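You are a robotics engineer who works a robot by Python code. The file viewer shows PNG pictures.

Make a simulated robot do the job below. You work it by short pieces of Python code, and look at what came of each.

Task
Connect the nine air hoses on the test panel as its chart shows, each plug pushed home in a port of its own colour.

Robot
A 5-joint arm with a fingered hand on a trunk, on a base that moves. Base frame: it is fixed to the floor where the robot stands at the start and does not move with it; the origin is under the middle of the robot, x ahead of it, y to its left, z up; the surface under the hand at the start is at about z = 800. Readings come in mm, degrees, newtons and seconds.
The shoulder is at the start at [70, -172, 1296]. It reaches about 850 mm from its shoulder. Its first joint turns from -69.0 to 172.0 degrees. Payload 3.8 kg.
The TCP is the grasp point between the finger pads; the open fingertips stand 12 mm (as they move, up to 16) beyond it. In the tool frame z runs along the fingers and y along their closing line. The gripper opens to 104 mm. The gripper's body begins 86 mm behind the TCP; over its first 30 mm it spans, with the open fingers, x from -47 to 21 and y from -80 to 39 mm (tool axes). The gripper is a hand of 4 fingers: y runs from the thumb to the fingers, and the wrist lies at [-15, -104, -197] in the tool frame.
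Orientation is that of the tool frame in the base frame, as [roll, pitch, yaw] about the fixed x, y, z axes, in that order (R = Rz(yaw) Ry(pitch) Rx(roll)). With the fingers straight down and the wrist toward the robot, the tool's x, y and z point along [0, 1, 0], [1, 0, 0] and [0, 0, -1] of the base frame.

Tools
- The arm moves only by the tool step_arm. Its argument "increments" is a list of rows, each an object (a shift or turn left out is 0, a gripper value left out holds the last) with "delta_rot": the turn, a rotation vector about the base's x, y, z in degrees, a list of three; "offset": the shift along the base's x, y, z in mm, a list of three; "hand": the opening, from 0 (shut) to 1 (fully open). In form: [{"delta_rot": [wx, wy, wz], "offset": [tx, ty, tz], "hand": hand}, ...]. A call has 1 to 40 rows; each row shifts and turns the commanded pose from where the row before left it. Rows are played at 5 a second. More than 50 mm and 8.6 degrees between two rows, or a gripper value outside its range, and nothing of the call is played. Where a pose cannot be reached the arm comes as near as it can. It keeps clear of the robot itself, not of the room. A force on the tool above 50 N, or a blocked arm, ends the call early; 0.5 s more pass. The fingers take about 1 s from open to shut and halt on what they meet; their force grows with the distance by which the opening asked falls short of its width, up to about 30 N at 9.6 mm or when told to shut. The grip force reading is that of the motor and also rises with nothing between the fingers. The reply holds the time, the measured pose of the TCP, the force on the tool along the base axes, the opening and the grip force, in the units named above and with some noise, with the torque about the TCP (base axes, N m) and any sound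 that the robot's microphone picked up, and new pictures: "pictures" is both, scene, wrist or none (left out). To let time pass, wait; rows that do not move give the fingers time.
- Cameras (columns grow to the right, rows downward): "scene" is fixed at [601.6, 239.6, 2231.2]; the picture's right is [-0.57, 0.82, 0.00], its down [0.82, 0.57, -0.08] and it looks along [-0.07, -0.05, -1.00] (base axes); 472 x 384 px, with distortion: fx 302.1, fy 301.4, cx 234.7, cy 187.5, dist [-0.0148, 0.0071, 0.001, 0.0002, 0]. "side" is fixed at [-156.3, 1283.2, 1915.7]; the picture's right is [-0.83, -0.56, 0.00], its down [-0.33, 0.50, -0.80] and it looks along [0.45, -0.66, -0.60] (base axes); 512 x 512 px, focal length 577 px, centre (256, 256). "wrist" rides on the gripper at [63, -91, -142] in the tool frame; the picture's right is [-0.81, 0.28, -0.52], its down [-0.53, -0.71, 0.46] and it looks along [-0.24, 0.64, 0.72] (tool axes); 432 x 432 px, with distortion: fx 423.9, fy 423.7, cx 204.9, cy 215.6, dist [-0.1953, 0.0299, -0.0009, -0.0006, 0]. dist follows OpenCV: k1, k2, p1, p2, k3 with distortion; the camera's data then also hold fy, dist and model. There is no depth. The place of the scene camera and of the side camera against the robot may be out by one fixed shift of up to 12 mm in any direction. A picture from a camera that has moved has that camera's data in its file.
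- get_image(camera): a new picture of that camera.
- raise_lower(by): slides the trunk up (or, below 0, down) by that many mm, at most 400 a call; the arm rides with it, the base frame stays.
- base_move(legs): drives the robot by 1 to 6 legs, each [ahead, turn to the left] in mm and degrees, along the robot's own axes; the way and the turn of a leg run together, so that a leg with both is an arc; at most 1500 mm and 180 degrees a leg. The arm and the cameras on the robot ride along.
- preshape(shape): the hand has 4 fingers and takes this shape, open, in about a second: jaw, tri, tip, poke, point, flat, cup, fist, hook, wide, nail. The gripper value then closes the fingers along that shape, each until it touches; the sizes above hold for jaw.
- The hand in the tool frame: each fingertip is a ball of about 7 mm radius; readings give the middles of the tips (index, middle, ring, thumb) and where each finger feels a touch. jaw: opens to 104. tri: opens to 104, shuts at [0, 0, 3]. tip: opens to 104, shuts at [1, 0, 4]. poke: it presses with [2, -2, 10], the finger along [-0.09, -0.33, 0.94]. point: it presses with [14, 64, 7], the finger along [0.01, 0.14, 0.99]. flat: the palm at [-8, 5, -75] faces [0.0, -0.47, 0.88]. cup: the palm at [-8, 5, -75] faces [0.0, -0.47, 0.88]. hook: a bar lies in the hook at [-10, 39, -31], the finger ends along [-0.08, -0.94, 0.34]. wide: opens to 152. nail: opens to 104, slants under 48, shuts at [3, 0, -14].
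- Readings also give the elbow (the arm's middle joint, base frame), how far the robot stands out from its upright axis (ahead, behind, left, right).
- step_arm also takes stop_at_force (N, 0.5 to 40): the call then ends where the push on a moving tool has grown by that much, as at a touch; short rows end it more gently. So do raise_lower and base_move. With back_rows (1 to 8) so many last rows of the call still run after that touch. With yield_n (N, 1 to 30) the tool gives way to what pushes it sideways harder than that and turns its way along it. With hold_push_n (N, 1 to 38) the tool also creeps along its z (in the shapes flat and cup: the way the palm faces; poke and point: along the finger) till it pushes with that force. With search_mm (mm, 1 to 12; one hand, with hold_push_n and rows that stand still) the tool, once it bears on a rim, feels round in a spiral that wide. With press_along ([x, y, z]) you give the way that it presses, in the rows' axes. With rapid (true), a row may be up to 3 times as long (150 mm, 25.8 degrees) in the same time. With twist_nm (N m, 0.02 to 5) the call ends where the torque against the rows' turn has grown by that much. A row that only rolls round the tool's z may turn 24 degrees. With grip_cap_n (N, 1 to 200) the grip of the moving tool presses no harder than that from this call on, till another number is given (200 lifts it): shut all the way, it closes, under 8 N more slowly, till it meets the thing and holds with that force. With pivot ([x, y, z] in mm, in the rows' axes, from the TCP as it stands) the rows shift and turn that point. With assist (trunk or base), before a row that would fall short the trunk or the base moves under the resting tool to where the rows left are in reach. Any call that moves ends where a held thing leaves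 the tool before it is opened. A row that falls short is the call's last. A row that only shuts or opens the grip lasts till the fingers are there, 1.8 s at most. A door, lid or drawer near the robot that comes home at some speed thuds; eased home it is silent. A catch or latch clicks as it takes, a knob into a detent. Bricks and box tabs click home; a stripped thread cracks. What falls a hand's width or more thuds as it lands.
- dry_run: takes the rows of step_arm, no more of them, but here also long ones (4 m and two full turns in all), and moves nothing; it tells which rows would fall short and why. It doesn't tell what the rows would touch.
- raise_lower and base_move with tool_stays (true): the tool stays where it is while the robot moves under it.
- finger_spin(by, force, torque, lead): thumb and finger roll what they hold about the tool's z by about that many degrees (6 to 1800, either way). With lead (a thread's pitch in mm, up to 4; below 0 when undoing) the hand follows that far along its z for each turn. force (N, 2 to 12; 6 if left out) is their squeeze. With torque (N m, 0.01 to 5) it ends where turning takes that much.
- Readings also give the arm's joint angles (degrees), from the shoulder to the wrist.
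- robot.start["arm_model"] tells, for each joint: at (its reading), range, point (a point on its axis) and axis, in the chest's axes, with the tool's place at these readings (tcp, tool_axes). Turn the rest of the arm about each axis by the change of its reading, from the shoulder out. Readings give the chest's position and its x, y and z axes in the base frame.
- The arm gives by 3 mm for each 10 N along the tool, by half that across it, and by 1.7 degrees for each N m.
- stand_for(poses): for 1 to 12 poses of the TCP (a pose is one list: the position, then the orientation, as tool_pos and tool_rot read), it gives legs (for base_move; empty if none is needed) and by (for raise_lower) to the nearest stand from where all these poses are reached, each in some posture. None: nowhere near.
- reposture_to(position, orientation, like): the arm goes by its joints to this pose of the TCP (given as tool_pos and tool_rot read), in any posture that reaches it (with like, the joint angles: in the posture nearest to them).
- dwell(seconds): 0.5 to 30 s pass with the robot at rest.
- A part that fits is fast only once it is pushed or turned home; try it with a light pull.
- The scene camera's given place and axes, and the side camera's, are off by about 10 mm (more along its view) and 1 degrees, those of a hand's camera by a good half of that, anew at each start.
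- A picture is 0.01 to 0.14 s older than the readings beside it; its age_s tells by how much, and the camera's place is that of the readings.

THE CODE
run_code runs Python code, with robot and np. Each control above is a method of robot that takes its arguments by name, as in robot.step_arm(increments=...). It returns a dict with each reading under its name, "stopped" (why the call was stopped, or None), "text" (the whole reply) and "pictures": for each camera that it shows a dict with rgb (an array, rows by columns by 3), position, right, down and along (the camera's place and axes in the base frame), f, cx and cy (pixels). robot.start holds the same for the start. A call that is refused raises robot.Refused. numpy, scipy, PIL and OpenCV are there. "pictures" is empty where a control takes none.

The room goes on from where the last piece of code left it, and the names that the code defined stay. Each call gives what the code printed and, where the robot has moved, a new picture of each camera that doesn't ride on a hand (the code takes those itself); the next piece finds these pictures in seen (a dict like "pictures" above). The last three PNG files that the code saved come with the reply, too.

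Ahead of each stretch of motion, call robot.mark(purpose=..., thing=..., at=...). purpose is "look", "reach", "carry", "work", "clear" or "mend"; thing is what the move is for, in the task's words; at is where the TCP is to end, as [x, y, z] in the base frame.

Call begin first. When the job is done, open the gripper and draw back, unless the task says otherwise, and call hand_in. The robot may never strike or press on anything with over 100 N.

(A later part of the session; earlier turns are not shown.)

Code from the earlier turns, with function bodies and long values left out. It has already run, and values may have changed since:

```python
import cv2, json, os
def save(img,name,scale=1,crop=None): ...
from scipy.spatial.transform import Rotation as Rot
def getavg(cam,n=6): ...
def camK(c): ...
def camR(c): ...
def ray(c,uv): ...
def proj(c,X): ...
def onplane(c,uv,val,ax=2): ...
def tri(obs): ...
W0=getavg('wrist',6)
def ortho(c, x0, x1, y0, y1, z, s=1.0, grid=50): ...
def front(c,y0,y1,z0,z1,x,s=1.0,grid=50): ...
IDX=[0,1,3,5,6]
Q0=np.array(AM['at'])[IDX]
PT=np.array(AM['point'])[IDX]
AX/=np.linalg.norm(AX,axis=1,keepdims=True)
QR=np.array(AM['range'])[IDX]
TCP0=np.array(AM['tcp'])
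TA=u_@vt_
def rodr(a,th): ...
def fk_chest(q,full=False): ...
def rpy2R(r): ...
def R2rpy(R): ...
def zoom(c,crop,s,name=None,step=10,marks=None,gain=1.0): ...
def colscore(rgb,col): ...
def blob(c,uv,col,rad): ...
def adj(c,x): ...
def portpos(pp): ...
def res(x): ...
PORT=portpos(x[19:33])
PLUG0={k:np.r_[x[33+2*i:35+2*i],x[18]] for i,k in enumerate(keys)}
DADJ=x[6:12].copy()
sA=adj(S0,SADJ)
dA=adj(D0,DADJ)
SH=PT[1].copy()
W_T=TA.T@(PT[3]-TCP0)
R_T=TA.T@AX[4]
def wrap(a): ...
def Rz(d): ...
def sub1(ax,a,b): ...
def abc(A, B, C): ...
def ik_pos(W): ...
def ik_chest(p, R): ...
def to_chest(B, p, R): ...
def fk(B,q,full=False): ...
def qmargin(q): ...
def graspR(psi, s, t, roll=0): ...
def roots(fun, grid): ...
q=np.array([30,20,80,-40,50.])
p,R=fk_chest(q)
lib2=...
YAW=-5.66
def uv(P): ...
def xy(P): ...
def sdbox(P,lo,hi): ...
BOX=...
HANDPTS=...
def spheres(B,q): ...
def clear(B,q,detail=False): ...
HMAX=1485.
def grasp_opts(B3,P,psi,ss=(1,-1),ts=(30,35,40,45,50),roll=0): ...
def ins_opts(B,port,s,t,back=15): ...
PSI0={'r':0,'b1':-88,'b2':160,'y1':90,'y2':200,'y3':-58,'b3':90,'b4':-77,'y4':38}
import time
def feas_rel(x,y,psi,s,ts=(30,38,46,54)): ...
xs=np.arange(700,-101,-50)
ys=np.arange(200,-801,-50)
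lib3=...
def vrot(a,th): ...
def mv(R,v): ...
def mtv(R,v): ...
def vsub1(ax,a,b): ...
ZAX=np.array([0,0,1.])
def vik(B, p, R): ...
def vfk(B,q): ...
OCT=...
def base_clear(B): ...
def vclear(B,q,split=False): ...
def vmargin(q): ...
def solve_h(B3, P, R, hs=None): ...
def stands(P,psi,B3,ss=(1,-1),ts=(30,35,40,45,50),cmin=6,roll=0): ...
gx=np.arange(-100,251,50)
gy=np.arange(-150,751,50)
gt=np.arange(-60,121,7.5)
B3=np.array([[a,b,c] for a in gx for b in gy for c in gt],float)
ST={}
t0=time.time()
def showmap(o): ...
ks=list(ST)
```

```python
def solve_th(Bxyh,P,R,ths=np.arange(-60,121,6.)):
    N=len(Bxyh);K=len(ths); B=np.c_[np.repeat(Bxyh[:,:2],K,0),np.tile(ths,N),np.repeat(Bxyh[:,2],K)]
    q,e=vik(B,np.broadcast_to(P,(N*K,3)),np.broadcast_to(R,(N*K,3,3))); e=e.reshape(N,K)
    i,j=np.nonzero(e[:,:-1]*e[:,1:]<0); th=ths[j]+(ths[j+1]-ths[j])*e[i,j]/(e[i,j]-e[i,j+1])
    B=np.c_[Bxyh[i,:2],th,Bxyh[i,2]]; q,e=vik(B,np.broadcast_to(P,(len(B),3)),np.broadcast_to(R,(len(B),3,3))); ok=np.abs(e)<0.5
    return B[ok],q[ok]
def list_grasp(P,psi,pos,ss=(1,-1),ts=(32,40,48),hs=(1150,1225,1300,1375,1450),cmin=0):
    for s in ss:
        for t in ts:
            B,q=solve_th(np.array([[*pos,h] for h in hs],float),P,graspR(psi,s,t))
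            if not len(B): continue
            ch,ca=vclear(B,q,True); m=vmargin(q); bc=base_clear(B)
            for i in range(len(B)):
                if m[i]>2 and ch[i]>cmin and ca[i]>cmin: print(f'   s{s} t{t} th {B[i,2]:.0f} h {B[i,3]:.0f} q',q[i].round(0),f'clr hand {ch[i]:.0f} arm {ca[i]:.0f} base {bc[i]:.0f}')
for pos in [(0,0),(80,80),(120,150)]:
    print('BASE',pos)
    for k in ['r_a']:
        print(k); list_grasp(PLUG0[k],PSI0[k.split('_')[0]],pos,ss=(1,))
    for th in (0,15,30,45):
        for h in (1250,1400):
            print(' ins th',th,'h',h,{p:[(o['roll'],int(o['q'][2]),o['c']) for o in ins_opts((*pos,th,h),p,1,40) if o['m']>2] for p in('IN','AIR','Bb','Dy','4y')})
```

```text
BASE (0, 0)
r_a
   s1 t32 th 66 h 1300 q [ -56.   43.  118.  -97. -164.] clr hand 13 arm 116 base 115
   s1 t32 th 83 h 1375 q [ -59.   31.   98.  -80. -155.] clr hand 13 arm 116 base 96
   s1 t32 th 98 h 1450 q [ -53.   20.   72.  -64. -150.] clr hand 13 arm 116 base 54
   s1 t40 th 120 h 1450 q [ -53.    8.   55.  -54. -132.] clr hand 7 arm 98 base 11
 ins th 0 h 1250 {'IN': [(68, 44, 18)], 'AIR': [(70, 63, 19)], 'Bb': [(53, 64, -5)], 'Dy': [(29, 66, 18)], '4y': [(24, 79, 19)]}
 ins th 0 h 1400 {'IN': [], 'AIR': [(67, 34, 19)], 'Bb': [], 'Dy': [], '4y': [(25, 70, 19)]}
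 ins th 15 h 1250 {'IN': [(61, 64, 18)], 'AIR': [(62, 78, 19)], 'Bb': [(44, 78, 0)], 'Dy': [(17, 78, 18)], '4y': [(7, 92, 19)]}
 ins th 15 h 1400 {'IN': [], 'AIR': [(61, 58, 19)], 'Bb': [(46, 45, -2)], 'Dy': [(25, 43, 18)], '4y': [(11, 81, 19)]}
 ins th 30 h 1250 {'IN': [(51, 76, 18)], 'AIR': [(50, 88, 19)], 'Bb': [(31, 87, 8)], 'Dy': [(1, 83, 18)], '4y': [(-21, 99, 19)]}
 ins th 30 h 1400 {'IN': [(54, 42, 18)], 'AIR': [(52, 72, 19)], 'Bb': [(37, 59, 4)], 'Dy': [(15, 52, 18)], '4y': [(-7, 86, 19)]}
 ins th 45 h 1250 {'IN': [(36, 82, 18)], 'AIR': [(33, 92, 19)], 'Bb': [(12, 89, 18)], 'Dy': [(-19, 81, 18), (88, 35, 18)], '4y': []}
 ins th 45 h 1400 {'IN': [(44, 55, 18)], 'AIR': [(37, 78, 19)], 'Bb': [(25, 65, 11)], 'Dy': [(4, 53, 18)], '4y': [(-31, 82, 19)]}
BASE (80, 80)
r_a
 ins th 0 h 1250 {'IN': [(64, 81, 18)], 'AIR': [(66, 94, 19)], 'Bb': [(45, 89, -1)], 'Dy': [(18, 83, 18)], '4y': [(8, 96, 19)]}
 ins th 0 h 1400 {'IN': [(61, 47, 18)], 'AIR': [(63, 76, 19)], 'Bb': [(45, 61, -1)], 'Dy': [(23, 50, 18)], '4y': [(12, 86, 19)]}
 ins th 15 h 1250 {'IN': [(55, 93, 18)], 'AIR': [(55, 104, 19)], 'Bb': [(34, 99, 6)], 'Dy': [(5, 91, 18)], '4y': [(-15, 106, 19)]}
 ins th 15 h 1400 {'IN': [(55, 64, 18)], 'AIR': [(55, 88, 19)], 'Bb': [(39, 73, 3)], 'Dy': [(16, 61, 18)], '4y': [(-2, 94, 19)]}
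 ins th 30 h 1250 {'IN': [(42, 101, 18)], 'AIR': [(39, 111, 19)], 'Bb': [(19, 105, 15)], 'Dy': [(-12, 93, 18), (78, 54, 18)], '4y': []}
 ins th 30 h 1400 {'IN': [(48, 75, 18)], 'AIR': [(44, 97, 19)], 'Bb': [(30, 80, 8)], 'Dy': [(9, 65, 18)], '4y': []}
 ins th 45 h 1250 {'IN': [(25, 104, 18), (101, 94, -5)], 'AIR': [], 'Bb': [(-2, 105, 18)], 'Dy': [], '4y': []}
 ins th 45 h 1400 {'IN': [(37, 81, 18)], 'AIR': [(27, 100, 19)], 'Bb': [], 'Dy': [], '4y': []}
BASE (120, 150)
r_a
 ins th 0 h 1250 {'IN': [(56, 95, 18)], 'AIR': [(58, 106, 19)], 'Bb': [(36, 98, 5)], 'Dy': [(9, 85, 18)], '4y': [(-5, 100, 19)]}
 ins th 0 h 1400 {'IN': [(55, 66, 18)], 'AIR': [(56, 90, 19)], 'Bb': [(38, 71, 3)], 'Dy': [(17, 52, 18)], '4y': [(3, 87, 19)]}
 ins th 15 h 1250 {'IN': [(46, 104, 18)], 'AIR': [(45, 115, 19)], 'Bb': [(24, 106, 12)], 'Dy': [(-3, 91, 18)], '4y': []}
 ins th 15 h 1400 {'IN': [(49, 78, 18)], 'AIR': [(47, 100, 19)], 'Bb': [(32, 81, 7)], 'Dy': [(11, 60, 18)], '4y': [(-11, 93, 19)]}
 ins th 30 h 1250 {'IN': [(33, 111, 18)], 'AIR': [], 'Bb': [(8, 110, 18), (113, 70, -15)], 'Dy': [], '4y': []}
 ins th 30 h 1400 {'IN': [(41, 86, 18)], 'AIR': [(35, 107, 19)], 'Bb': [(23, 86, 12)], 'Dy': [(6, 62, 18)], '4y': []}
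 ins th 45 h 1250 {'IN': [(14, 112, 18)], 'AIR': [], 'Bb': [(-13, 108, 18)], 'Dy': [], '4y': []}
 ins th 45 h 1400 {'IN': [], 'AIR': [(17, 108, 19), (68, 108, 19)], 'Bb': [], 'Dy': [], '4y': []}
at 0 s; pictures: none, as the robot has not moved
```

```python
def comfy(o,m=12):
    q=o[:,6:11]; return o[(vmargin(q)>m)&(q[:,2]>30)]
for k in ['r_a','b2_a','y1_b','b1_b']:
    o=comfy(ST[k]); print(k,len(o))
    for s in (1,-1):
        oo=o[o[:,4]==s]
        if not len(oo): continue
        cost=np.hypot(oo[:,0]-50,oo[:,1]-50)+3*np.abs(oo[:,2]-15)+0.3*np.abs(oo[:,3]-1300)
        for r_ in oo[np.argsort(cost)[:7]]: print('  ',r_.round(0).astype(int))
```

```text
r_a 700
   [   0  150   22 1186    1   32  -34   57  132 -101  156   13]
   [   0  200   15 1189    1   32  -29   55  127  -93  146   13]
   [ -50  150   22 1190    1   32  -23   52  124  -99  146   13]
   [ -50  200   15 1183    1   32  -17   50  120  -94  135   13]
   [ -50  200   22 1240    1   32  -30   54  113  -84  151   13]
   [   0  250   15 1233    1   32  -34   59  116  -79  152   13]
   [ -50  200   15 1143    1   40  -22   58  126  -93  148    6]
   [  50   50   22 1298   -1   48  -51   51  107    8  -26   11]
   [  50   50   22 1283   -1   40  -54   60  112    3  -14   14]
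   [  50   50   30 1338   -1   40  -53   49  100   10  -19   14]
   [  50   50   30 1359   -1   48  -49   41   93   17  -31   11]
   [  50  100   22 1309   -1   40  -54   60  101   14  -14   14]
   [  50  100   22 1322   -1   48  -50   51   96   19  -26   11]
   [   0   50   22 1272   -1   48  -47   58  108    5  -19   11]
b2_a 40
   [  50   50   15 1399   -1   32   17   29   42 -101   95   17]
   [  50  100   15 1392   -1   32   20   33   32  -94   90   17]
   [ 100   50   15 1417   -1   40   16   28   35  -99   91   14]
   [ 100   50   15 1451   -1   32   13   27   35  -91   98   17]
   [ 100    0   15 1438   -1   32    8   23   51 -102  102   17]
   [ 100  150    8 1367   -1   32   14   34   47 -100   86   17]
   [ 150    0   15 1460   -1   40    8   22   41  -99   98   14]
y1_b 177
   [  50   50   22 1284    1   40  -46   65   78   27  107    7]
   [  50   50   30 1331    1   40  -44   56   65   35  103    7]
   [  50   50   30 1347    1   32  -45   56   70   24   98   14]
   [ 100  100   15 1282    1   32  -50   70   84   22  102   13]
   [ 100   50   22 1315    1   40  -48   59   77   29  101    7]
   [  50  100   22 1277    1   40  -45   66   68   37  109    8]
   [ 100   50   22 1330    1   32  -49   59   82   18   96   14]
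b1_b 426
   [  50   50   15 1277   -1   40    5   44   67  -43    7    9]
   [  50   50   22 1300   -1   40   -5   50   64  -38   21    9]
   [  50   50   15 1176   -1   48    1   53   85  -59    9    9]
   [  50   50    8 1235   -1   40   15   38   72  -50   -6    9]
   [  50   50   30 1307   -1   40  -18   56   62  -34   38    9]
   [  50   50   22 1214   -1   48  -14   60   81  -53   27    9]
   [  50  100   15 1326   -1   40   15   42   41  -24    0    9]
at 0 s; pictures: none, as the robot has not moved
```

```python
def getq(r): return np.array(r['joint angles'])[IDX]
def getB(r):
    c=r['chest position']; ax=np.array(r['chest axes']); return np.array([c[0],c[1],np.degrees(np.arctan2(ax[0][1],ax[0][0])),c[2]])
def rows_from(poses,p0,R0,hands=None):
    rows=[]
    for i,(p,R) in enumerate(poses):
        row={'offset':[round(float(v),3) for v in p-p0],'delta_rot':[round(float(v),3) for v in np.degrees(Rot.from_matrix(R@R0.T).as_rotvec())]}
        if hands is not None and hands[i] is not None: row['hand']=float(np.clip(hands[i],0,1))
        rows.append(row); p0,R0=p,R
    return rows
last=robot.start
B=getB(last); qc=getq(last); print(B,qc)
p0,R0=fk(B,qc)
for qt in ([-40,55,110,0,-15],[30,30,60,-60,100],[17,29,42,-101,95],[-46,65,78,27,107]):
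    qt=np.array(qt,float); n=25
    poses=[fk(B,qc+(qt-qc)*(i+1)/n) for i in range(n)]
    r=robot.dry_run(increments=rows_from(poses,p0,R0)); print(qt,r['text'],poses[-1][0])
qt=np.array([30,30,60,-60,100.]); poses=[fk(B,qc+(qt-qc)*(i+1)/n) for i in range(n)]
for dz in (3,6,10,20,40,80,-10,-20,-40,-80):
    r=robot.dry_run(increments=rows_from(poses,p0,R0)+[{'offset':[0,0,dz]}]); print(dz,[round(e,2) for q,e in ik_chest(*to_chest(B,poses[-1][0]+[0,0,dz],poses[-1][1]))],r['text'].split('\n')[0])
```

```text
[  -1.7   -1.9    0.  1296.4] [   3.3   -0.9  142.9 -109.2   -0.5]
[-40.  55. 110.   0. -15.] every row is in reach
fingertips at the last pose, as now bent (base frame): [[411.0, -305.0, 852.0], [421.0, -310.0, 864.0], [427.0, -315.0, 880.0], [359.0, -410.0, 847.0]] [ 383.63 -357.26  853.55]
[ 30.  30.  60. -60. 100.] every row is in reach
fingertips at the last pose, as now bent (base frame): [[640.0, -565.0, 868.0], [626.0, -563.0, 857.0], [610.0, -561.0, 851.0], [641.0, -449.0, 886.0]] [ 634.87 -507.23  877.68]
[  17.   29.   42. -101.   95.] every row is in reach
fingertips at the last pose, as now bent (base frame): [[240.0, -530.0, 695.0], [227.0, -522.0, 703.0], [217.0, -515.0, 716.0], [303.0, -432.0, 699.0]] [ 268.72 -480.66  701.34]
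[-46.  65.  78.  27. 107.] every row is in reach
fingertips at the last pose, as now bent (base frame): [[354.0, -490.0, 812.0], [350.0, -501.0, 801.0], [344.0, -516.0, 793.0], [244.0, -449.0, 809.0]] [ 296.22 -473.09  811.32]
3 [np.float64(-13.16), np.float64(-0.15)] every row is in reach
6 [np.float64(-13.31), np.float64(-0.3)] every row is in reach
10 [np.float64(-13.51), np.float64(-0.5)] every row is in reach
20 [np.float64(-14.03), np.float64(-1.01)] every row is in reach
40 [np.float64(-15.14), np.float64(-2.0)] would fall short: row 26 (row 26: the arm can't take that pose from this posture; short by 11.0 mm and 1.0 degrees; the last pose is in reach with the trunk moved by 50.0 mm; with assist the robot looks for a place from which the rows are in reach)
80 [np.float64(-17.67), np.float64(-3.85)] would fall short: row 26 (row 26: the arm can't take that pose from this posture; short by 51.0 mm and 1.0 degrees; the last pose is in reach with the trunk moved by -300.0 mm; with assist the robot looks for a place from which the rows are in reach)
-10 [np.float64(0.52)] every row is in reach
-20 [np.float64(1.04)] every row is in reach
-40 [np.float64(2.09)] would fall short: row 26 (row 26: the arm can't take that pose from this posture; short by 11.0 mm and 1.0 degrees; the last pose is in reach with the trunk moved by -50.0 mm; with assist the robot looks for a place from which the rows are in reach)
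-80 [np.float64(4.28)] would fall short: row 26 (row 26: the arm can't take that pose from this posture; short by 51.0 mm and 1.0 degrees; the last pose is in reach with the trunk moved by -100.0 mm; with assist the robot looks for a place from which the rows are in reach)
at 0 s; pictures: scene, side
```

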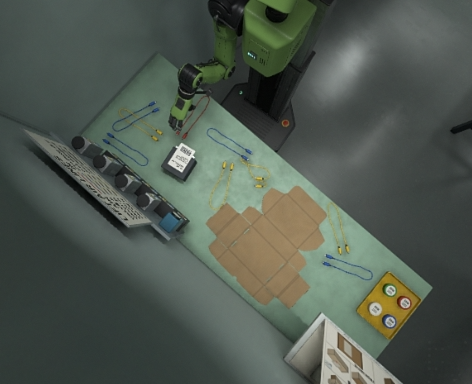

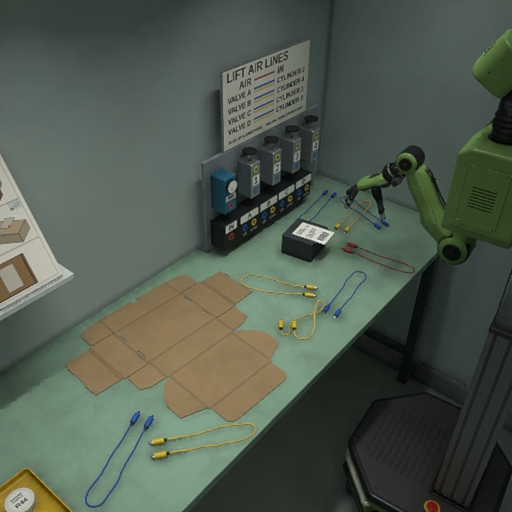

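```python
LOG=[]
def note(r,show=True):
    global last
    last=r; LOG.append({k:v for k,v in r.items() if k!='pictures'})
    if show: print(r['text'])
    return r
robot.mark(purpose='reach',thing='red air hose plug',at=[452,-156,803])
note(robot.preshape(shape='tip'))
W1=getavg('wrist',3); save(W1['rgb'],'w.png',2)
D1=getavg('side',6); zoom(D1,(330,140,430,240),9,'a.png',20,gain=1.8)
```

```text
time_s: 0.9
tool_pos: [404.9, -152.3, 982.1]
tool_rot: [-180.0, -0.7, 90.5]
ft_force: [0.0, -0.3, -1.1]
ft_torque: [0.02, 0.0, 0.01]
gripper_width: 103.2
grasp_force: 0.0
shape: tip
fingertips: [[0.8, 58.0, 2.9], [-9.4, -4.1, -42.2], [-25.3, -7.4, -49.9], [-0.6, -58.4, 1.9]]
joint angles: [3.3, -0.9, 0.0, 142.9, 0.0, -109.2, -0.5]
elbow: [118.7, -163.3, 958.8]
trunk travel left (down, up): [-749.0, 191.0]
robot x, y, heading: [-0.3, -1.1, 0.1]
stands out: [472.0, 272.0, 309.0, 309.0]
chest position: [-1.8, -1.9, 1296.4]
chest axes: [[1.0, 0.0, 0.0], [0.0, 1.0, 0.0001], [0.0, -0.0001, 1.0]]
at 1 s; pictures: scene, side, w.png, a.png
```

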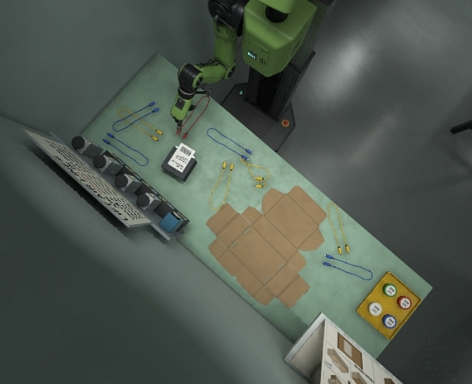

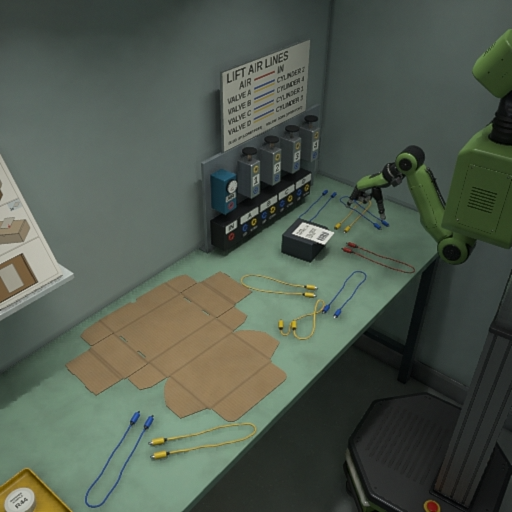

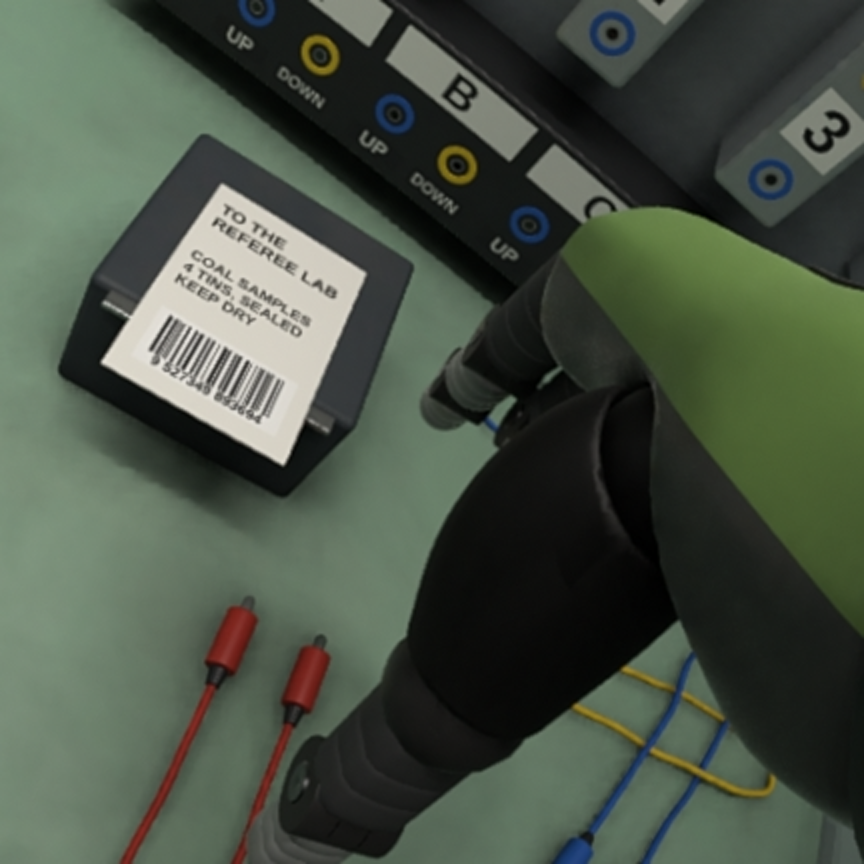

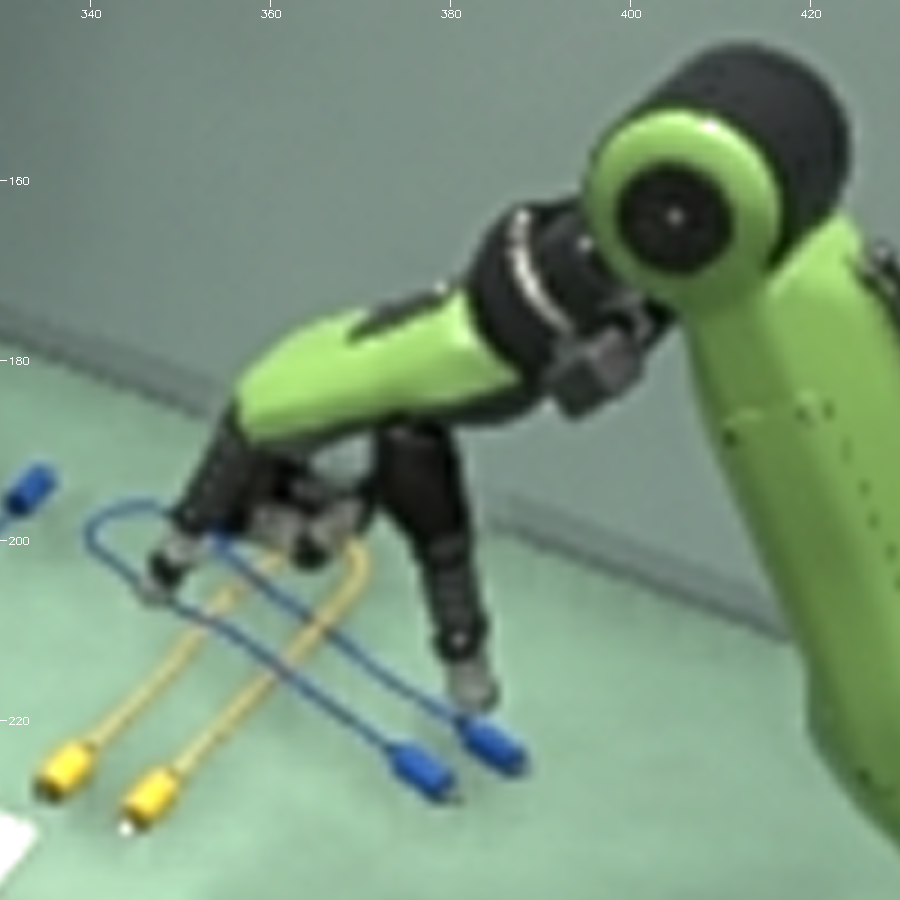

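```python
HANDPTS=np.array([[8,0,-100,16],[-32,0,-100,16],[8,-45,-120,18],[-32,-45,-120,18],[8,22,-85,16],[-32,22,-85,16],[63,-91,-142,20],[30,-80,-148,10],[-15,-60,-140,36],[-5,-42,-75,18],[-2,-32,-35,11],[7,38,-55,11],[4,30,-25,9],[-10,10,-31,9],[-27,8,-37,9],[-28,32,-50,11],[-11,32,-45,11]],float)
for pos in [(0,0),(60,60),(100,150),(100,300)]:
    print('BASE',pos)
    for th in (-20,0,20):
        for h in (1250,1400):
            print(' s-1 th',th,'h',h,{p:[(o['roll'],int(o['q'][4]),o['c']) for o in ins_opts((*pos,th,h),p,-1,40) if o['m']>2] for p in('IN','AIR','Ab','Bb','Db','3b','4y')})
o=comfy(ST['r_a'],10); oo=o[(o[:,4]==1)&(o[:,10]>0)&(o[:,5]>=40)]
cost=np.hypot(oo[:,0]-50,oo[:,1]-50)+1*np.abs(oo[:,2]-15)
for r_ in oo[np.argsort(cost)[:15]]: print('  ',r_.round(0).astype(int))
```

```text
BASE (0, 0)
 s-1 th -20 h 1250 {'IN': [], 'AIR': [], 'Ab': [], 'Bb': [], 'Db': [(-41, -121, 9)], '3b': [(-37, -118, 9)], '4y': [(-46, -126, 9)]}
 s-1 th -20 h 1400 {'IN': [], 'AIR': [], 'Ab': [], 'Bb': [], 'Db': [], '3b': [], '4y': [(-46, -127, 9)]}
 s-1 th 0 h 1250 {'IN': [], 'AIR': [], 'Ab': [(-23, -96, 9)], 'Bb': [(-31, -103, 9)], 'Db': [(-49, -115, 9)], '3b': [(-47, -115, 9)], '4y': [(-57, -124, 9)]}
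 s-1 th 0 h 1400 {'IN': [], 'AIR': [], 'Ab': [], 'Bb': [], 'Db': [], '3b': [(-46, -114, 9)], '4y': [(-57, -121, 9)]}
 s-1 th 20 h 1250 {'IN': [(-26, -85, 9)], 'AIR': [(-26, -85, 9)], 'Ab': [(-33, -89, 9)], 'Bb': [(-43, -95, 9)], 'Db': [(-64, -103, 9)], '3b': [(-64, -108, 9)], '4y': [(-79, -117, 9)]}
 s-1 th 20 h 1400 {'IN': [], 'AIR': [(-26, -85, 9)], 'Ab': [], 'Bb': [(-40, -94, 9)], 'Db': [(-58, -101, 9)], '3b': [(-60, -101, 9)], '4y': [(-74, -108, 9)]}
BASE (60, 60)
 s-1 th -20 h 1250 {'IN': [], 'AIR': [], 'Ab': [], 'Bb': [], 'Db': [(-45, -127, 9)], '3b': [(-42, -124, 9)], '4y': [(-52, -132, 9)]}
 s-1 th -20 h 1400 {'IN': [], 'AIR': [], 'Ab': [], 'Bb': [], 'Db': [], '3b': [(-42, -126, 9)], '4y': [(-52, -133, 9)]}
 s-1 th 0 h 1250 {'IN': [(-20, -98, 9)], 'AIR': [(-18, -95, 9)], 'Ab': [(-26, -102, 9)], 'Bb': [(-36, -107, 9)], 'Db': [(-56, -118, 9)], '3b': [(-55, -119, 9)], '4y': [(-68, -129, 9)]}
 s-1 th 0 h 1400 {'IN': [], 'AIR': [(-20, -99, 9)], 'Ab': [(-28, -103, 9)], 'Bb': [(-37, -108, 9)], 'Db': [(-54, -117, 9)], '3b': [(-53, -116, 9)], '4y': [(-66, -123, 9)]}
 s-1 th 20 h 1250 {'IN': [(-30, -88, 9)], 'AIR': [(-30, -88, 9), (113, 39, -81)], 'Ab': [(-38, -91, 9)], 'Bb': [(-49, -95, 9)], 'Db': [(-72, -100, 9)], '3b': [(-75, -106, 9)], '4y': [(-94, -112, 9)]}
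 s-1 th 20 h 1400 {'IN': [(-30, -87, 9)], 'AIR': [(-30, -87, 9)], 'Ab': [(-36, -90, 9)], 'Bb': [(-46, -93, 9)], 'Db': [(-64, -98, 9)], '3b': [(-68, -99, 9)], '4y': [(-84, -102, 9)]}
BASE (100, 150)
 s-1 th -20 h 1250 {'IN': [], 'AIR': [], 'Ab': [], 'Bb': [(-34, -122, 9)], 'Db': [(-54, -134, 9)], '3b': [(-51, -132, 9)], '4y': [(-62, -141, 9)]}
 s-1 th -20 h 1400 {'IN': [], 'AIR': [], 'Ab': [(-30, -118, 9)], 'Bb': [(-37, -123, 9)], 'Db': [], '3b': [(-51, -132, 9)], '4y': [(-62, -139, 9)]}
 s-1 th 0 h 1250 {'IN': [(-27, -104, 9)], 'AIR': [(-26, -101, 9)], 'Ab': [(-34, -107, 9)], 'Bb': [(-45, -112, 9)], 'Db': [(-67, -121, 9)], '3b': [(-67, -124, 9)], '4y': [(-81, -133, 9)]}
 s-1 th 0 h 1400 {'IN': [(-30, -105, 9)], 'AIR': [(-28, -104, 9)], 'Ab': [(-35, -108, 9)], 'Bb': [(-45, -112, 9)], 'Db': [(-62, -120, 9)], '3b': [(-63, -119, 9)], '4y': [(-77, -125, 9)]}
 s-1 th 20 h 1250 {'IN': [(-40, -91, 9)], 'AIR': [(-41, -93, 10), (97, 40, -84)], 'Ab': [(-48, -93, 9)], 'Bb': [(-61, -96, 9)], 'Db': [(-83, -96, 9)], '3b': [(-90, -102, 9)], '4y': [(-112, -97, 9)]}
 s-1 th 20 h 1400 {'IN': [(-38, -89, 9)], 'AIR': [(-39, -90, 9)], 'Ab': [(-44, -91, 9)], 'Bb': [(-54, -93, 9)], 'Db': [(-71, -96, 9)], '3b': [(-78, -95, 9)], '4y': [(-94, -94, 9)]}
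BASE (100, 300)
 s-1 th -20 h 1250 {'IN': [(-33, -121, 9)], 'AIR': [(-32, -118, 9)], 'Ab': [(-39, -125, 9)], 'Bb': [(-49, -131, 9)], 'Db': [(-66, -144, 9)], '3b': [(-65, -143, 9)], '4y': [(-72, -153, 9)]}
 s-1 th -20 h 1400 {'IN': [], 'AIR': [(-33, -121, 9)], 'Ab': [], 'Bb': [], 'Db': [], '3b': [(-63, -142, 9)], '4y': []}
 s-1 th 0 h 1250 {'IN': [(-43, -111, 9)], 'AIR': [(-44, -112, 10)], 'Ab': [(-51, -115, 9)], 'Bb': [(-61, -119, 9)], 'Db': [(-79, -129, 9)], '3b': [(-82, -131, 9)], '4y': [(-94, -141, 9)]}
 s-1 th 0 h 1400 {'IN': [(-43, -111, 9)], 'AIR': [(-43, -111, 10)], 'Ab': [(-49, -114, 9)], 'Bb': [(-58, -118, 9)], 'Db': [], '3b': [(-76, -127, 9)], '4y': [(-86, -136, 9)]}
 s-1 th 20 h 1250 {'IN': [(-58, -97, 11)], 'AIR': [(-62, -102, 12), (78, 46, -28)], 'Ab': [(-67, -98, 9)], 'Bb': [(-78, -98, 9)], 'Db': [(-93, -98, 9)], '3b': [(-104, -97, 9)], '4y': []}
 s-1 th 20 h 1400 {'IN': [(-53, -94, 10)], 'AIR': [(-57, -96, 12)], 'Ab': [(-59, -95, 9)], 'Bb': [(-67, -97, 9)], 'Db': [], '3b': [(-88, -98, 9)], '4y': [(-100, -101, 9)]}
   [-100  100   30 1154    1   40  -23   57  125 -103  157    6]
   [ -50  200   15 1143    1   40  -22   58  126  -93  148    6]
   [-100  150   22 1142    1   40  -18   56  123  -98  148    6]
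   [-100  200   15 1128    1   40  -10   53  119  -93  136    6]
   [   0  250    8 1148    1   40  -27   62  127  -85  150    6]
   [-100  200   22 1192    1   40  -26   59  113  -84  156    6]
   [   0  250    0 1096    1   40   -8   48  131  -94  124    6]
   [ -50  250   15 1186    1   40  -30   63  116  -79  156    6]
   [ -50  250    8 1138    1   40  -13   53  120  -87  134    7]
   [ -50  250    0 1053    1   40    7   42  126 -100  111    7]
   [-100  250   15 1181    1   40  -16   55  108  -79  142    6]
   [-100  250    8 1111    1   40    0   47  114  -89  123    7]
   [-100  250   22 1225    1   40  -30   62  103  -72  160    7]
   [   0  300    8 1182    1   40  -34   68  117  -73  158    6]
   [  50  300    0 1153    1   40  -32   68  126  -77  152    6]
at 1 s; pictures: none, as the robot has not moved
```

```python
def face(c,v0,v1,z0,z1,u,s=2.0,grid=20,gain=1.6):
    zs=np.arange(z1,z0,-1/s); vs=np.arange(v1,v0,-1/s)
    Z,V=np.meshgrid(zs,vs,indexing='ij'); p=proj(c,xy(np.c_[np.full(Z.size,u),V.ravel(),Z.ravel()])).reshape(Z.shape+(2,)).astype(np.float32)
    im=cv2.remap(np.clip(c['rgb']*gain,0,255).astype(np.uint8),p[...,0],p[...,1],cv2.INTER_CUBIC)
    for z in range(int(np.ceil(z0/grid))*grid,int(z1),grid):
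        r=int((z1-z)*s); cv2.putText(im,str(z),(0,r+4),0,0.35,(255,255,0),1)
        for v in range(int(np.ceil(v0/grid))*grid,int(v1),grid): cv2.circle(im,(int((v1-v)*s),r),1,(255,255,255),-1)
    for v in range(int(np.ceil(v0/grid))*grid,int(v1),grid):
        r=int((v1-v)*s); cv2.putText(im,str(v),(r-12,12),0,0.32,(255,255,0),1)
    return im
def top(c,u0,u1,v0,v1,z,s=2.0,grid=50,gain=1.0):
    us=np.arange(u1,u0,-1/s); vs=np.arange(v1,v0,-1/s)
    U,V=np.meshgrid(us,vs,indexing='ij'); X=xy(np.c_[U.ravel(),V.ravel(),np.full(U.size,z)]); p=proj(c,X).reshape(U.shape+(2,)).astype(np.float32)
    Xc=(X-c['position'])@camR(c); bad=((Xc[:,2]<=0)|(np.hypot(Xc[:,0],Xc[:,1])>1.1*Xc[:,2])).reshape(U.shape); p[bad]=-10
    im=cv2.remap(np.clip(c['rgb']*gain,0,255).astype(np.uint8),p[...,0],p[...,1],cv2.INTER_CUBIC)
    for u in range(int(np.ceil(u0/grid))*grid,int(u1),grid):
        r=int((u1-u)*s); cv2.putText(im,str(u),(0,r+4),0,0.4,(255,255,255),1)
        for v in range(int(np.ceil(v0/grid))*grid,int(v1),grid): cv2.circle(im,(int((v1-v)*s),r),1,(255,255,255),-1)
    for v in range(int(np.ceil(v0/grid))*grid,int(v1),grid):
        r=int((v1-v)*s); cv2.putText(im,str(v),(r-12,12),0,0.4,(255,255,255),1)
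    return im
save(face(dA,-400,220,780,1160,747,2.2),'a.png')
save(np.hstack([top(sA,350,880,-540,-60,801,1.5),top(adj(D1,DADJ),350,880,-540,-60,801,1.5,gain=1.3)]),'b.png')
```

```text
at 1 s; pictures: a.png, b.png
```

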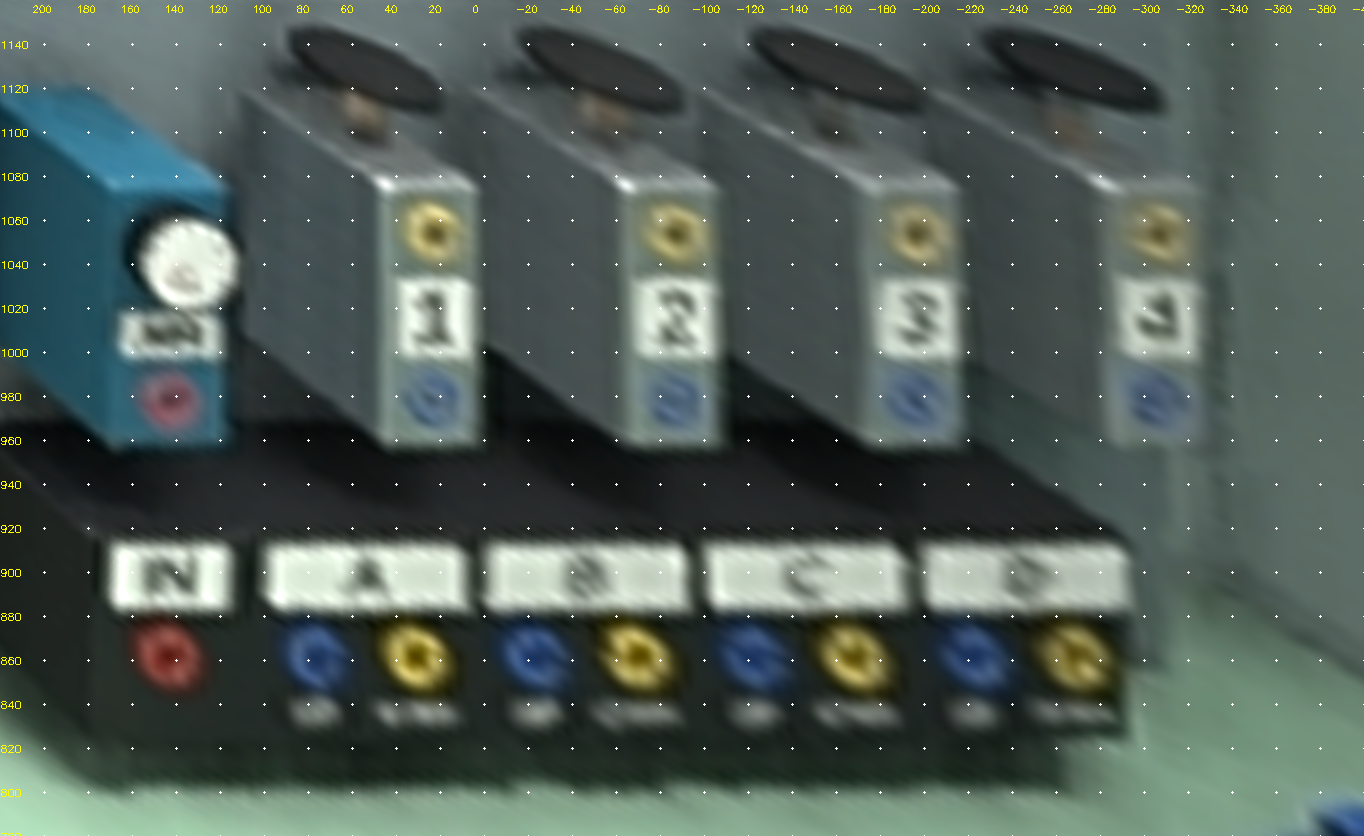

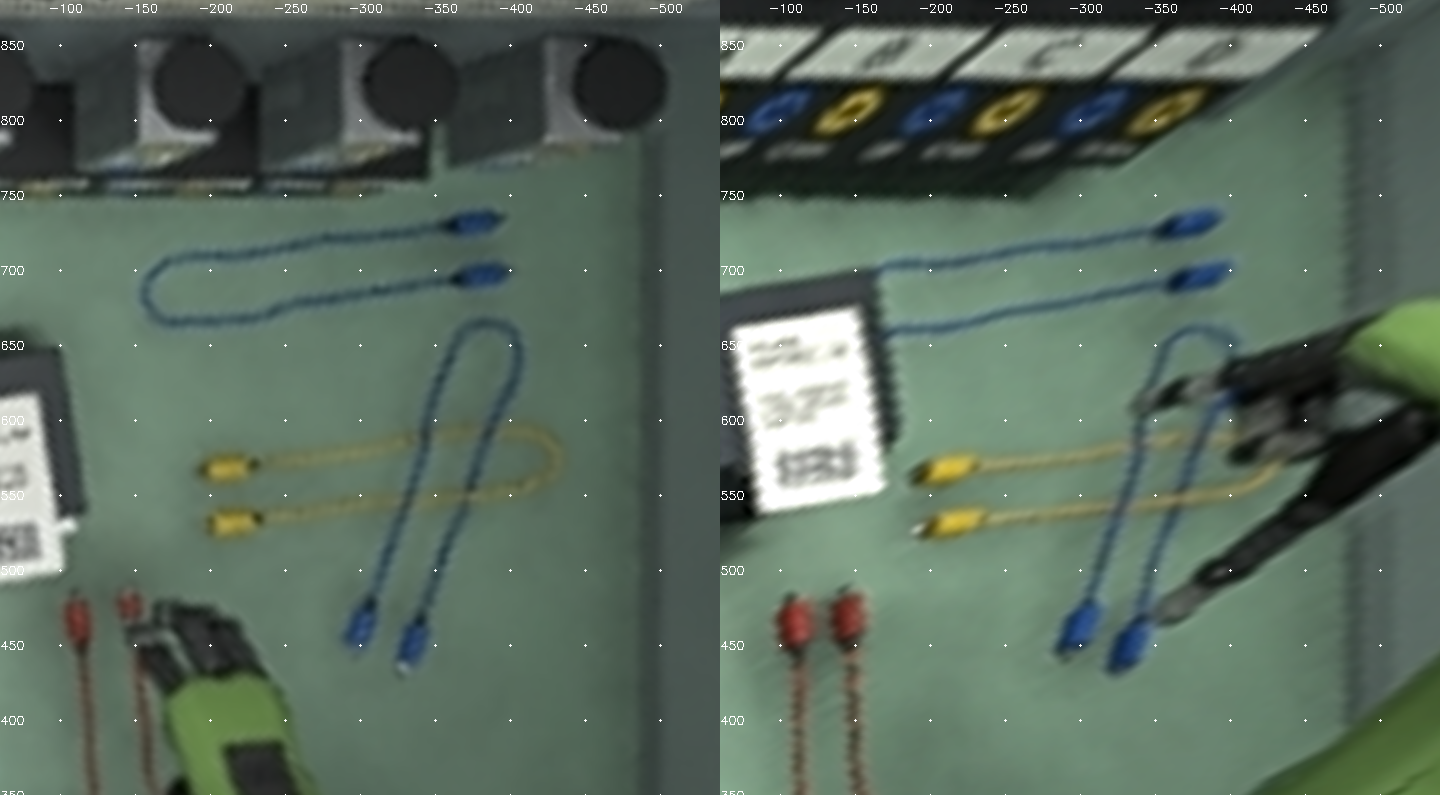

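```python
BOX={'table':([235,-485,760],[900,1300,795]),'manifold':([746,-294,822],[900,177,918]),'plate':([822,-355,700],[900,205,1130]),'back':([835,-600,0],[1200,1500,3000]),
'wall':([-2000,-900,0],[2000,-485,3000]),'printer':([518,-83,700],[644,35,868]),'label':([491,-85,858],[520,-5,869]),'shelf':([690,800,700],[900,1400,1400]),
'air':([746,117,956],[830,171,1078]),'gauge':([733,120,1020],[750,168,1068])}
for i in range(4):
    vc=24.6-110*i; BOX[f'cyl{i+1}']=([746,vc-23,956],[830,vc+23,1078]); BOX[f'cap{i+1}']=([755,vc-27,1078],[815,vc+27,1120])
PSI0.update(b1=-88.5,y1=91,b2=157)
pos=[(a,b) for a in (0,50,100,150) for b in (0,50,100,150,200)]
def best_at(P,psi,pos,s,ts,hs=np.arange(1150,1486,30.),eps=(0,),rolls=(0,)):
    out=[]
    for t in ts:
      for e in eps:
       for ro in rolls:
        B,q=solve_th(np.array([[*pos,h] for h in hs],float),P,graspR(psi+e,s,t,ro))
        if not len(B): continue
        ch,ca=vclear(B,q,True); m=np.minimum(vmargin(q),q[:,2]-15); bc=base_clear(B)
        for i in range(len(B)):
            if m[i]>6 and ch[i]>4 and ca[i]>25 and bc[i]>30: out.append((t,e,ro,round(B[i,2]),round(B[i,3]),round(m[i]),round(ch[i]),round(ca[i]),q[i].round(0).astype(int).tolist()))
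    return out
for p_ in pos:
    line=str(p_)
    for k,s in (('b1_a',-1),('b1_b',-1),('y1_a',1),('y1_b',1),('b2_a',-1),('b2_b',-1),('r_a',-1)):
        o=best_at(PLUG0[k],PSI0[k.split('_')[0]],p_,s,(36,42))
        line+=f' | {k} '+(f'th {min(v[3] for v in o)}..{max(v[3] for v in o)} m{max(v[5] for v in o)} c{max(v[6] for v in o)}' if o else '--')
    print(line)
```

```text
(0, 0) | b1_a th 9..29 m52 c7 | b1_b th 5..64 m58 c15 | y1_a th 27..51 m28 c11 | y1_b th 30..44 m29 c11 | b2_a th 18..18 m7 c15 | b2_b th 17..17 m9 c15 | r_a th 31..54 m32 c15
(0, 50) | b1_a th 3..13 m39 c6 | b1_b th -1..59 m56 c15 | y1_a th 27..47 m27 c11 | y1_b th 23..41 m27 c11 | b2_a -- | b2_b th 15..15 m8 c15 | r_a th 24..55 m28 c16
(0, 100) | b1_a th -1..0 m20 c6 | b1_b th -7..60 m43 c15 | y1_a th 25..40 m26 c11 | y1_b th 22..41 m24 c12 | b2_a -- | b2_b th 15..15 m10 c15 | r_a th 20..51 m28 c15
(0, 150) | b1_a -- | b1_b th -3..2 m24 c13 | y1_a th 24..31 m25 c6 | y1_b th 23..30 m24 c10 | b2_a th 17..20 m9 c15 | b2_b -- | r_a th 18..48 m25 c15
(0, 200) | b1_a -- | b1_b -- | y1_a th 30..30 m20 c11 | y1_b th 19..20 m24 c11 | b2_a th 17..22 m7 c15 | b2_b th 16..22 m7 c14 | r_a th 17..44 m23 c15
(50, 0) | b1_a th 4..56 m57 c7 | b1_b th 1..45 m60 c15 | y1_a th 29..50 m28 c11 | y1_b th 29..43 m30 c11 | b2_a th 15..18 m10 c15 | b2_b th 13..17 m12 c15 | r_a th 29..52 m28 c15
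(50, 50) | b1_a th -2..58 m50 c7 | b1_b th -6..42 m60 c15 | y1_a th 21..45 m26 c11 | y1_b th 17..41 m27 c11 | b2_a th 15..16 m14 c15 | b2_b th 11..15 m14 c15 | r_a th 20..52 m28 c16
(50, 100) | b1_a th -9..-3 m37 c6 | b1_b th -13..46 m53 c15 | y1_a th 18..37 m25 c11 | y1_b th 18..40 m25 c11 | b2_a th 14..15 m13 c15 | b2_b th 10..15 m13 c15 | r_a th 16..54 m24 c16
(50, 150) | b1_a -- | b1_b th -20..41 m39 c15 | y1_a th 18..29 m22 c12 | y1_b th 18..30 m22 c11 | b2_a th 10..15 m14 c15 | b2_b th 10..12 m11 c15 | r_a th 13..51 m21 c15
(50, 200) | b1_a -- | b1_b th -16..43 m15 c13 | y1_a th 24..24 m21 c11 | y1_b th 16..24 m22 c11 | b2_a th 11..14 m10 c15 | b2_b th 9..12 m9 c15 | r_a th 12..44 m18 c15
(100, 0) | b1_a th 0..40 m63 c7 | b1_b th -1..32 m58 c16 | y1_a th 28..47 m28 c11 | y1_b th 26..44 m28 c11 | b2_a th 13..15 m18 c15 | b2_b th 11..14 m17 c15 | r_a th 27..50 m25 c15
(100, 50) | b1_a th -7..38 m52 c7 | b1_b th -11..30 m59 c15 | y1_a th 19..39 m26 c11 | y1_b th 15..42 m26 c12 | b2_a th 10..12 m15 c15 | b2_b th 9..11 m19 c15 | r_a th 13..50 m25 c15
(100, 100) | b1_a th -15..40 m42 c7 | b1_b th -19..31 m58 c15 | y1_a th 12..37 m24 c11 | y1_b th 12..39 m21 c11 | b2_a th 10..14 m14 c15 | b2_b th 7..10 m18 c15 | r_a th 13..51 m26 c16
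(100, 150) | b1_a th -22..41 m28 c7 | b1_b th -28..36 m43 c16 | y1_a th 16..28 m21 c12 | y1_b th 11..31 m21 c12 | b2_a th 6..10 m15 c15 | b2_b th 6..10 m16 c15 | r_a th 9..47 m22 c15
(100, 200) | b1_a th 38..38 m11 c7 | b1_b th -26..33 m26 c15 | y1_a th 15..31 m20 c12 | y1_b th 23..23 m18 c10 | b2_a th 6..10 m17 c15 | b2_b th 4..8 m15 c15 | r_a th 7..43 m19 c15
(150, 0) | b1_a th -1..30 m54 c7 | b1_b th -5..8 m46 c15 | y1_a th 25..33 m20 c11 | y1_b th 26..33 m19 c11 | b2_a th 12..14 m20 c15 | b2_b th 8..13 m17 c15 | r_a --
(150, 50) | b1_a th -10..27 m59 c7 | b1_b th -15..20 m60 c16 | y1_a th 14..34 m21 c11 | y1_b th 12..34 m21 c11 | b2_a th 8..13 m19 c15 | b2_b th 7..9 m22 c15 | r_a th 30..34 m9 c13
(150, 100) | b1_a th -21..27 m43 c7 | b1_b th -25..20 m57 c16 | y1_a th 11..36 m24 c11 | y1_b th 10..34 m22 c11 | b2_a th 6..11 m17 c15 | b2_b th 4..7 m21 c15 | r_a th 26..36 m12 c15
(150, 150) | b1_a th -29..34 m30 c6 | b1_b th -35..24 m50 c16 | y1_a th 13..29 m19 c11 | y1_b th 8..34 m21 c11 | b2_a th 3..9 m17 c15 | b2_b th 0..6 m21 c15 | r_a th 0..39 m13 c15
(150, 200) | b1_a th 28..33 m25 c7 | b1_b th -34..28 m37 c15 | y1_a th 11..29 m19 c7 | y1_b th 7..23 m18 c11 | b2_a th 2..6 m18 c15 | b2_b th 0..6 m16 c15 | r_a th 2..41 m16 c15
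at 1 s; pictures: none, as the robot has not moved
```

```python
lib4=r'''
from scipy.interpolate import CubicSpline, PchipInterpolator
def meas(r=None):
    r=r or last; return np.array(r['tool_pos'],float),rpy2R(r['tool_rot'])
def ik1(B,p,R):
    q,e=vik(np.array([B],float),np.array([p],float),R[None]); return q[0],e[0]
def project(B,p,R,Wm=None,pt=np.zeros(3),it=30):
    # keep tool point pt at p, turn R as little as possible (Wm: 3x3 freedom matrix, base axes) onto the arm's manifold
    Wm=np.eye(3) if Wm is None else Wm
    f=lambda R_:ik1(B,p-R_@pt,R_)
    for i in range(it):
        q,e=f(R)
        if np.isnan(e): return None,None
        if abs(e)<0.01: break
        g=np.array([(f(rodr(np.eye(3)[k],np.radians(0.2))@R)[1]-e)/0.2 for k in range(3)])
        if np.isnan(g).any(): return None,None
        d=-Wm@g*e/(g@Wm@g); n=np.linalg.norm(d)
        R=rodr(d/n,np.radians(min(n,6)))@R
    if abs(e)>0.05: return None,None
    return q,R
def dense(qs,n=200):
    qs=np.array(qs,float); d=np.r_[0,np.cumsum(np.linalg.norm(np.diff(qs,axis=0)*[1,1,.7,.5,.3],axis=1)**0.8+1e-6)]
    return PchipInterpolator(d,qs)(np.linspace(0,d[-1],n)) if len(qs)>2 else qs[0]+np.outer(np.linspace(0,1,n),qs[1]-qs[0])
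def timed(B,Q,v=42,w=7.8,ease=2.0,nmin=2):
    p,R,_=vfk(np.tile(B,(len(Q),1)),Q); dp=np.linalg.norm(np.diff(p,axis=0),axis=1)
    dr=np.degrees(Rot.from_matrix(R[1:]@R[:-1].transpose(0,2,1)).magnitude()); dq=np.abs(np.diff(Q,axis=0)).max(1)
    s=np.r_[0,np.cumsum(np.maximum(np.maximum(dp/v,dr/w),dq/10)+1e-9)]; N=max(nmin,int(np.ceil(s[-1])))
    while True:
        k=np.arange(N)+0.5; vel=np.minimum(1,np.minimum(k,N-k)/ease+0.15)
        if vel.sum()>=s[-1]: break
        N+=1
    ss=np.cumsum(vel)/vel.sum()*s[-1]
    return np.stack([np.interp(ss,s,Q[:,j]) for j in range(5)],1)
def check(B,Q,show=True):
    Bn=np.tile(B,(len(Q),1)); ch,ca=vclear(Bn,Q,True); p,R,pts=vfk(Bn,Q); P=uv(p); d=np.full(len(P),1e9)
    for k,(lo,hi) in BOX.items(): d=np.minimum(d,sdbox(P,lo,hi))
    if show: print(f'path: hand clr {ch.min():.0f} (at {ch.argmin()/len(Q):.2f}) arm {ca.min():.0f} tcp {d.min():.0f} joint margin {vmargin(Q).min():.0f}; tcp uv',P[::max(1,len(P)//8)].round(0).astype(int).tolist(),P[-1].round(0))
    return min(ch.min(),d.min()),ca.min()
def play(Q,hand=None,pictures=None,dry=False,show=False,v=42,w=7.8,ease=2.0,hand_by=1.0,**kw):
    B=getB(last); Qr=timed(B,Q,v,w,ease); p,R,_=vfk(np.tile(B,(len(Qr),1)),Qr); p0,R0=fk(B,Q[0]); hands=None
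    if hand is not None:
        h0=HAND[0]; hands=[h0+(hand-h0)*min(1,(i+1)/(len(Qr)*hand_by)) for i in range(len(Qr))]
    rows=rows_from(list(zip(p,R)),p0,R0,hands)
    big=rows if len(rows)<=40 else rows_from(list(zip(p,R))[::-1][::2][::-1],p0,R0)
    t=robot.dry_run(increments=big)['text']
    if dry or not t.startswith('every'):
        print(len(rows),'rows;',t.split('\n')[0])
        if not dry: raise RuntimeError('dry run failed')
        return
    n=int(np.ceil(len(rows)/40)); m=int(np.ceil(len(rows)/n))
    for i in range(n):
        a=dict(kw)
        if pictures and i==n-1: a['pictures']=pictures
        r=note(robot.step_arm(increments=rows[i*m:(i+1)*m],**a),show)
        if r['stopped']: print('STOPPED',r['stopped']); break
    if hand is not None: HAND[0]=hand
    return r
def brief(r=None):
    r=r or last; p,R=meas(r); B=getB(r); pf,Rf=fk(B,getq(r))
    print('t',r['time_s'],'tcp uv',uv(p).round(1),'B',B.round(1),'q',getq(r),'F uv',uv(r['ft_force']).round(1),'w',r['gripper_width'],'gf',r['grasp_force'],'bias',(p-pf).round(1),np.degrees(Rot.from_matrix(R@Rf.T).as_rotvec()).round(1),'stopped',r['stopped'])
VIEWS=[]
def snap(n=3,name='w.png',s=2):
    c=getavg('wrist',n); c['p'],c['R']=meas(); c['read']=LOG[-1]; VIEWS.append(c)
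    if name: save(c['rgb'],name,s)
    return c
'''
exec(lib4); HAND=[1.0]
W0['p'],W0['R']=meas(robot.start); W0['read']={k:v for k,v in robot.start.items() if k!='pictures'}; VIEWS.append(W0)
Bp=np.array([107.,12.5,15.]); P=PLUG0['b1_a']
for t in (35,38,42):
  for e in (0,5):
    B_,q_=solve_h(Bp[None],P,graspR(PSI0['b1']+e,-1,t))
    for b,q in zip(B_,q_): print(t,e,b,q,clear(b,q,True))
for port in ('Db','3b'):
    for h in (1200,1300,1400): print(port,h,ins_opts((*Bp,h),port,-1,38))
```

```text
35 0 [ 107.     12.5    15.   1307.17] [  1.3   41.36  71.78 -44.19  11.6 ] {'table_hand': 15, 'manifold_hand': 8, 'plate_hand': 47, 'back_hand': 60, 'cyl4_hand': 44}
35 5 [ 107.    12.5   15.  1345.2] [  2.82  38.55  62.79 -33.15   6.12] {'table_hand': 15, 'manifold_hand': 7, 'plate_hand': 50, 'cyl4_hand': 45}
38 0 [ 107.     12.5    15.   1265.72] [ -0.94  44.81  80.46 -51.74  12.77] {'table_hand': 14, 'manifold_hand': 4, 'plate_hand': 47, 'back_hand': 60, 'cyl4_hand': 44}
38 5 [ 107.     12.5    15.   1295.15] [ -1.41  42.97  75.27 -42.74   8.96] {'table_hand': 14, 'manifold_hand': 4, 'plate_hand': 50, 'cyl4_hand': 46}
42 0 [ 107.     12.5    15.   1216.22] [ -2.4   48.96  89.02 -60.02  13.3 ] {'table_hand': 13, 'manifold_hand': 0, 'plate_hand': 47, 'cyl4_hand': 46}
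42 5 [ 107.    12.5   15.  1239.8] [ -4.35  48.11  86.13 -52.09  11.13] {'table_hand': 13, 'manifold_hand': 0, 'plate_hand': 51, 'cyl4_hand': 48}
Db 1200 [{'roll': -66, 'q': array([  14.,   29.,  105.,  -97., -102.]), 'm': 18, 'c': 6}]
Db 1300 [{'roll': -61, 'q': array([  9.,  26.,  93., -79., -98.]), 'm': 36, 'c': 6}]
Db 1400 [{'roll': -57, 'q': array([  9.,  22.,  74., -60., -97.]), 'm': 45, 'c': 6}]
3b 1200 [{'roll': -65, 'q': array([  28.,   28.,  113., -117., -108.]), 'm': -2, 'c': 18}]
3b 1300 [{'roll': -63, 'q': array([  17.,   26.,  107., -101., -102.]), 'm': 14, 'c': 18}]
3b 1400 [{'roll': -59, 'q': array([ 11.,  23.,  96., -84., -98.]), 'm': 31, 'c': 17}]
at 1 s; pictures: none, as the robot has not moved
```

```python
for ro in (-8,8):
    B_,q_=solve_h(Bp[None],P,graspR(PSI0['b1'],-1,36,ro))
    for b,q in zip(B_,q_): print(ro,b,q,clear(b,q,True),'y axis',fk(b,q)[1][:,1])
robot.mark(purpose='reach',thing='blue air hose plug',at=[691,-445,803])
r=note(robot.base_move(legs=[[110,15]])); brief()
c=snap()
```

```text
-8 [ 107.     12.5    15.   1345.83] [  9.66  36.44  58.63 -43.83   0.6 ] {'table_hand': 11, 'manifold_hand': 3, 'plate_hand': 41, 'back_hand': 54, 'cyl4_hand': 34, 'cyl4_arm': 55} y axis [ 0.99  0.03 -0.14]
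8 [ 107.     12.5    15.   1219.96] [ -8.67  52.9   90.25 -50.86  27.18] {'table_hand': 19, 'manifold_hand': 9, 'plate_hand': 53, 'cyl4_hand': 51} y axis [0.99 0.03 0.14]
time_s: 2.8
tool_pos: [539.3, -30.0, 980.5]
tool_rot: [-179.9, -0.7, 105.3]
ft_force: [0.1, 0.4, -0.2]
ft_torque: [0.01, -0.02, 0.02]
gripper_width: 104.0
grasp_force: 0.0
shape: tip
fingertips: [[-0.5, 58.4, 2.1], [-9.1, -3.9, -47.3], [-25.1, -6.4, -54.4], [-0.3, -60.5, 2.4]]
joint angles: [3.3, -0.9, 0.0, 142.9, 0.0, -109.1, -0.5]
elbow: [266.2, -117.5, 957.8]
trunk travel left (down, up): [-749.0, 191.0]
robot x, y, heading: [106.7, 11.2, 14.8]
stands out: [473.0, 272.0, 309.0, 309.0]
chest position: [108.6, 10.8, 1295.3]
chest axes: [[0.9666, 0.2562, 0.0006], [-0.2562, 0.9666, 0.0003], [-0.0005, -0.0005, 1.0]]
t 2.8 tcp uv [539.6  23.3 980.5] B [ 108.6   10.8   14.8 1295.3] q [   3.3   -0.9  142.9 -109.1   -0.5] F uv [ 0.1  0.4 -0.2] w 104.0 gf 0.0 bias [-0.2 -0.3  0.2] [0.1 0.2 0. ] stopped None
at 3 s; pictures: scene, side, w.png
```

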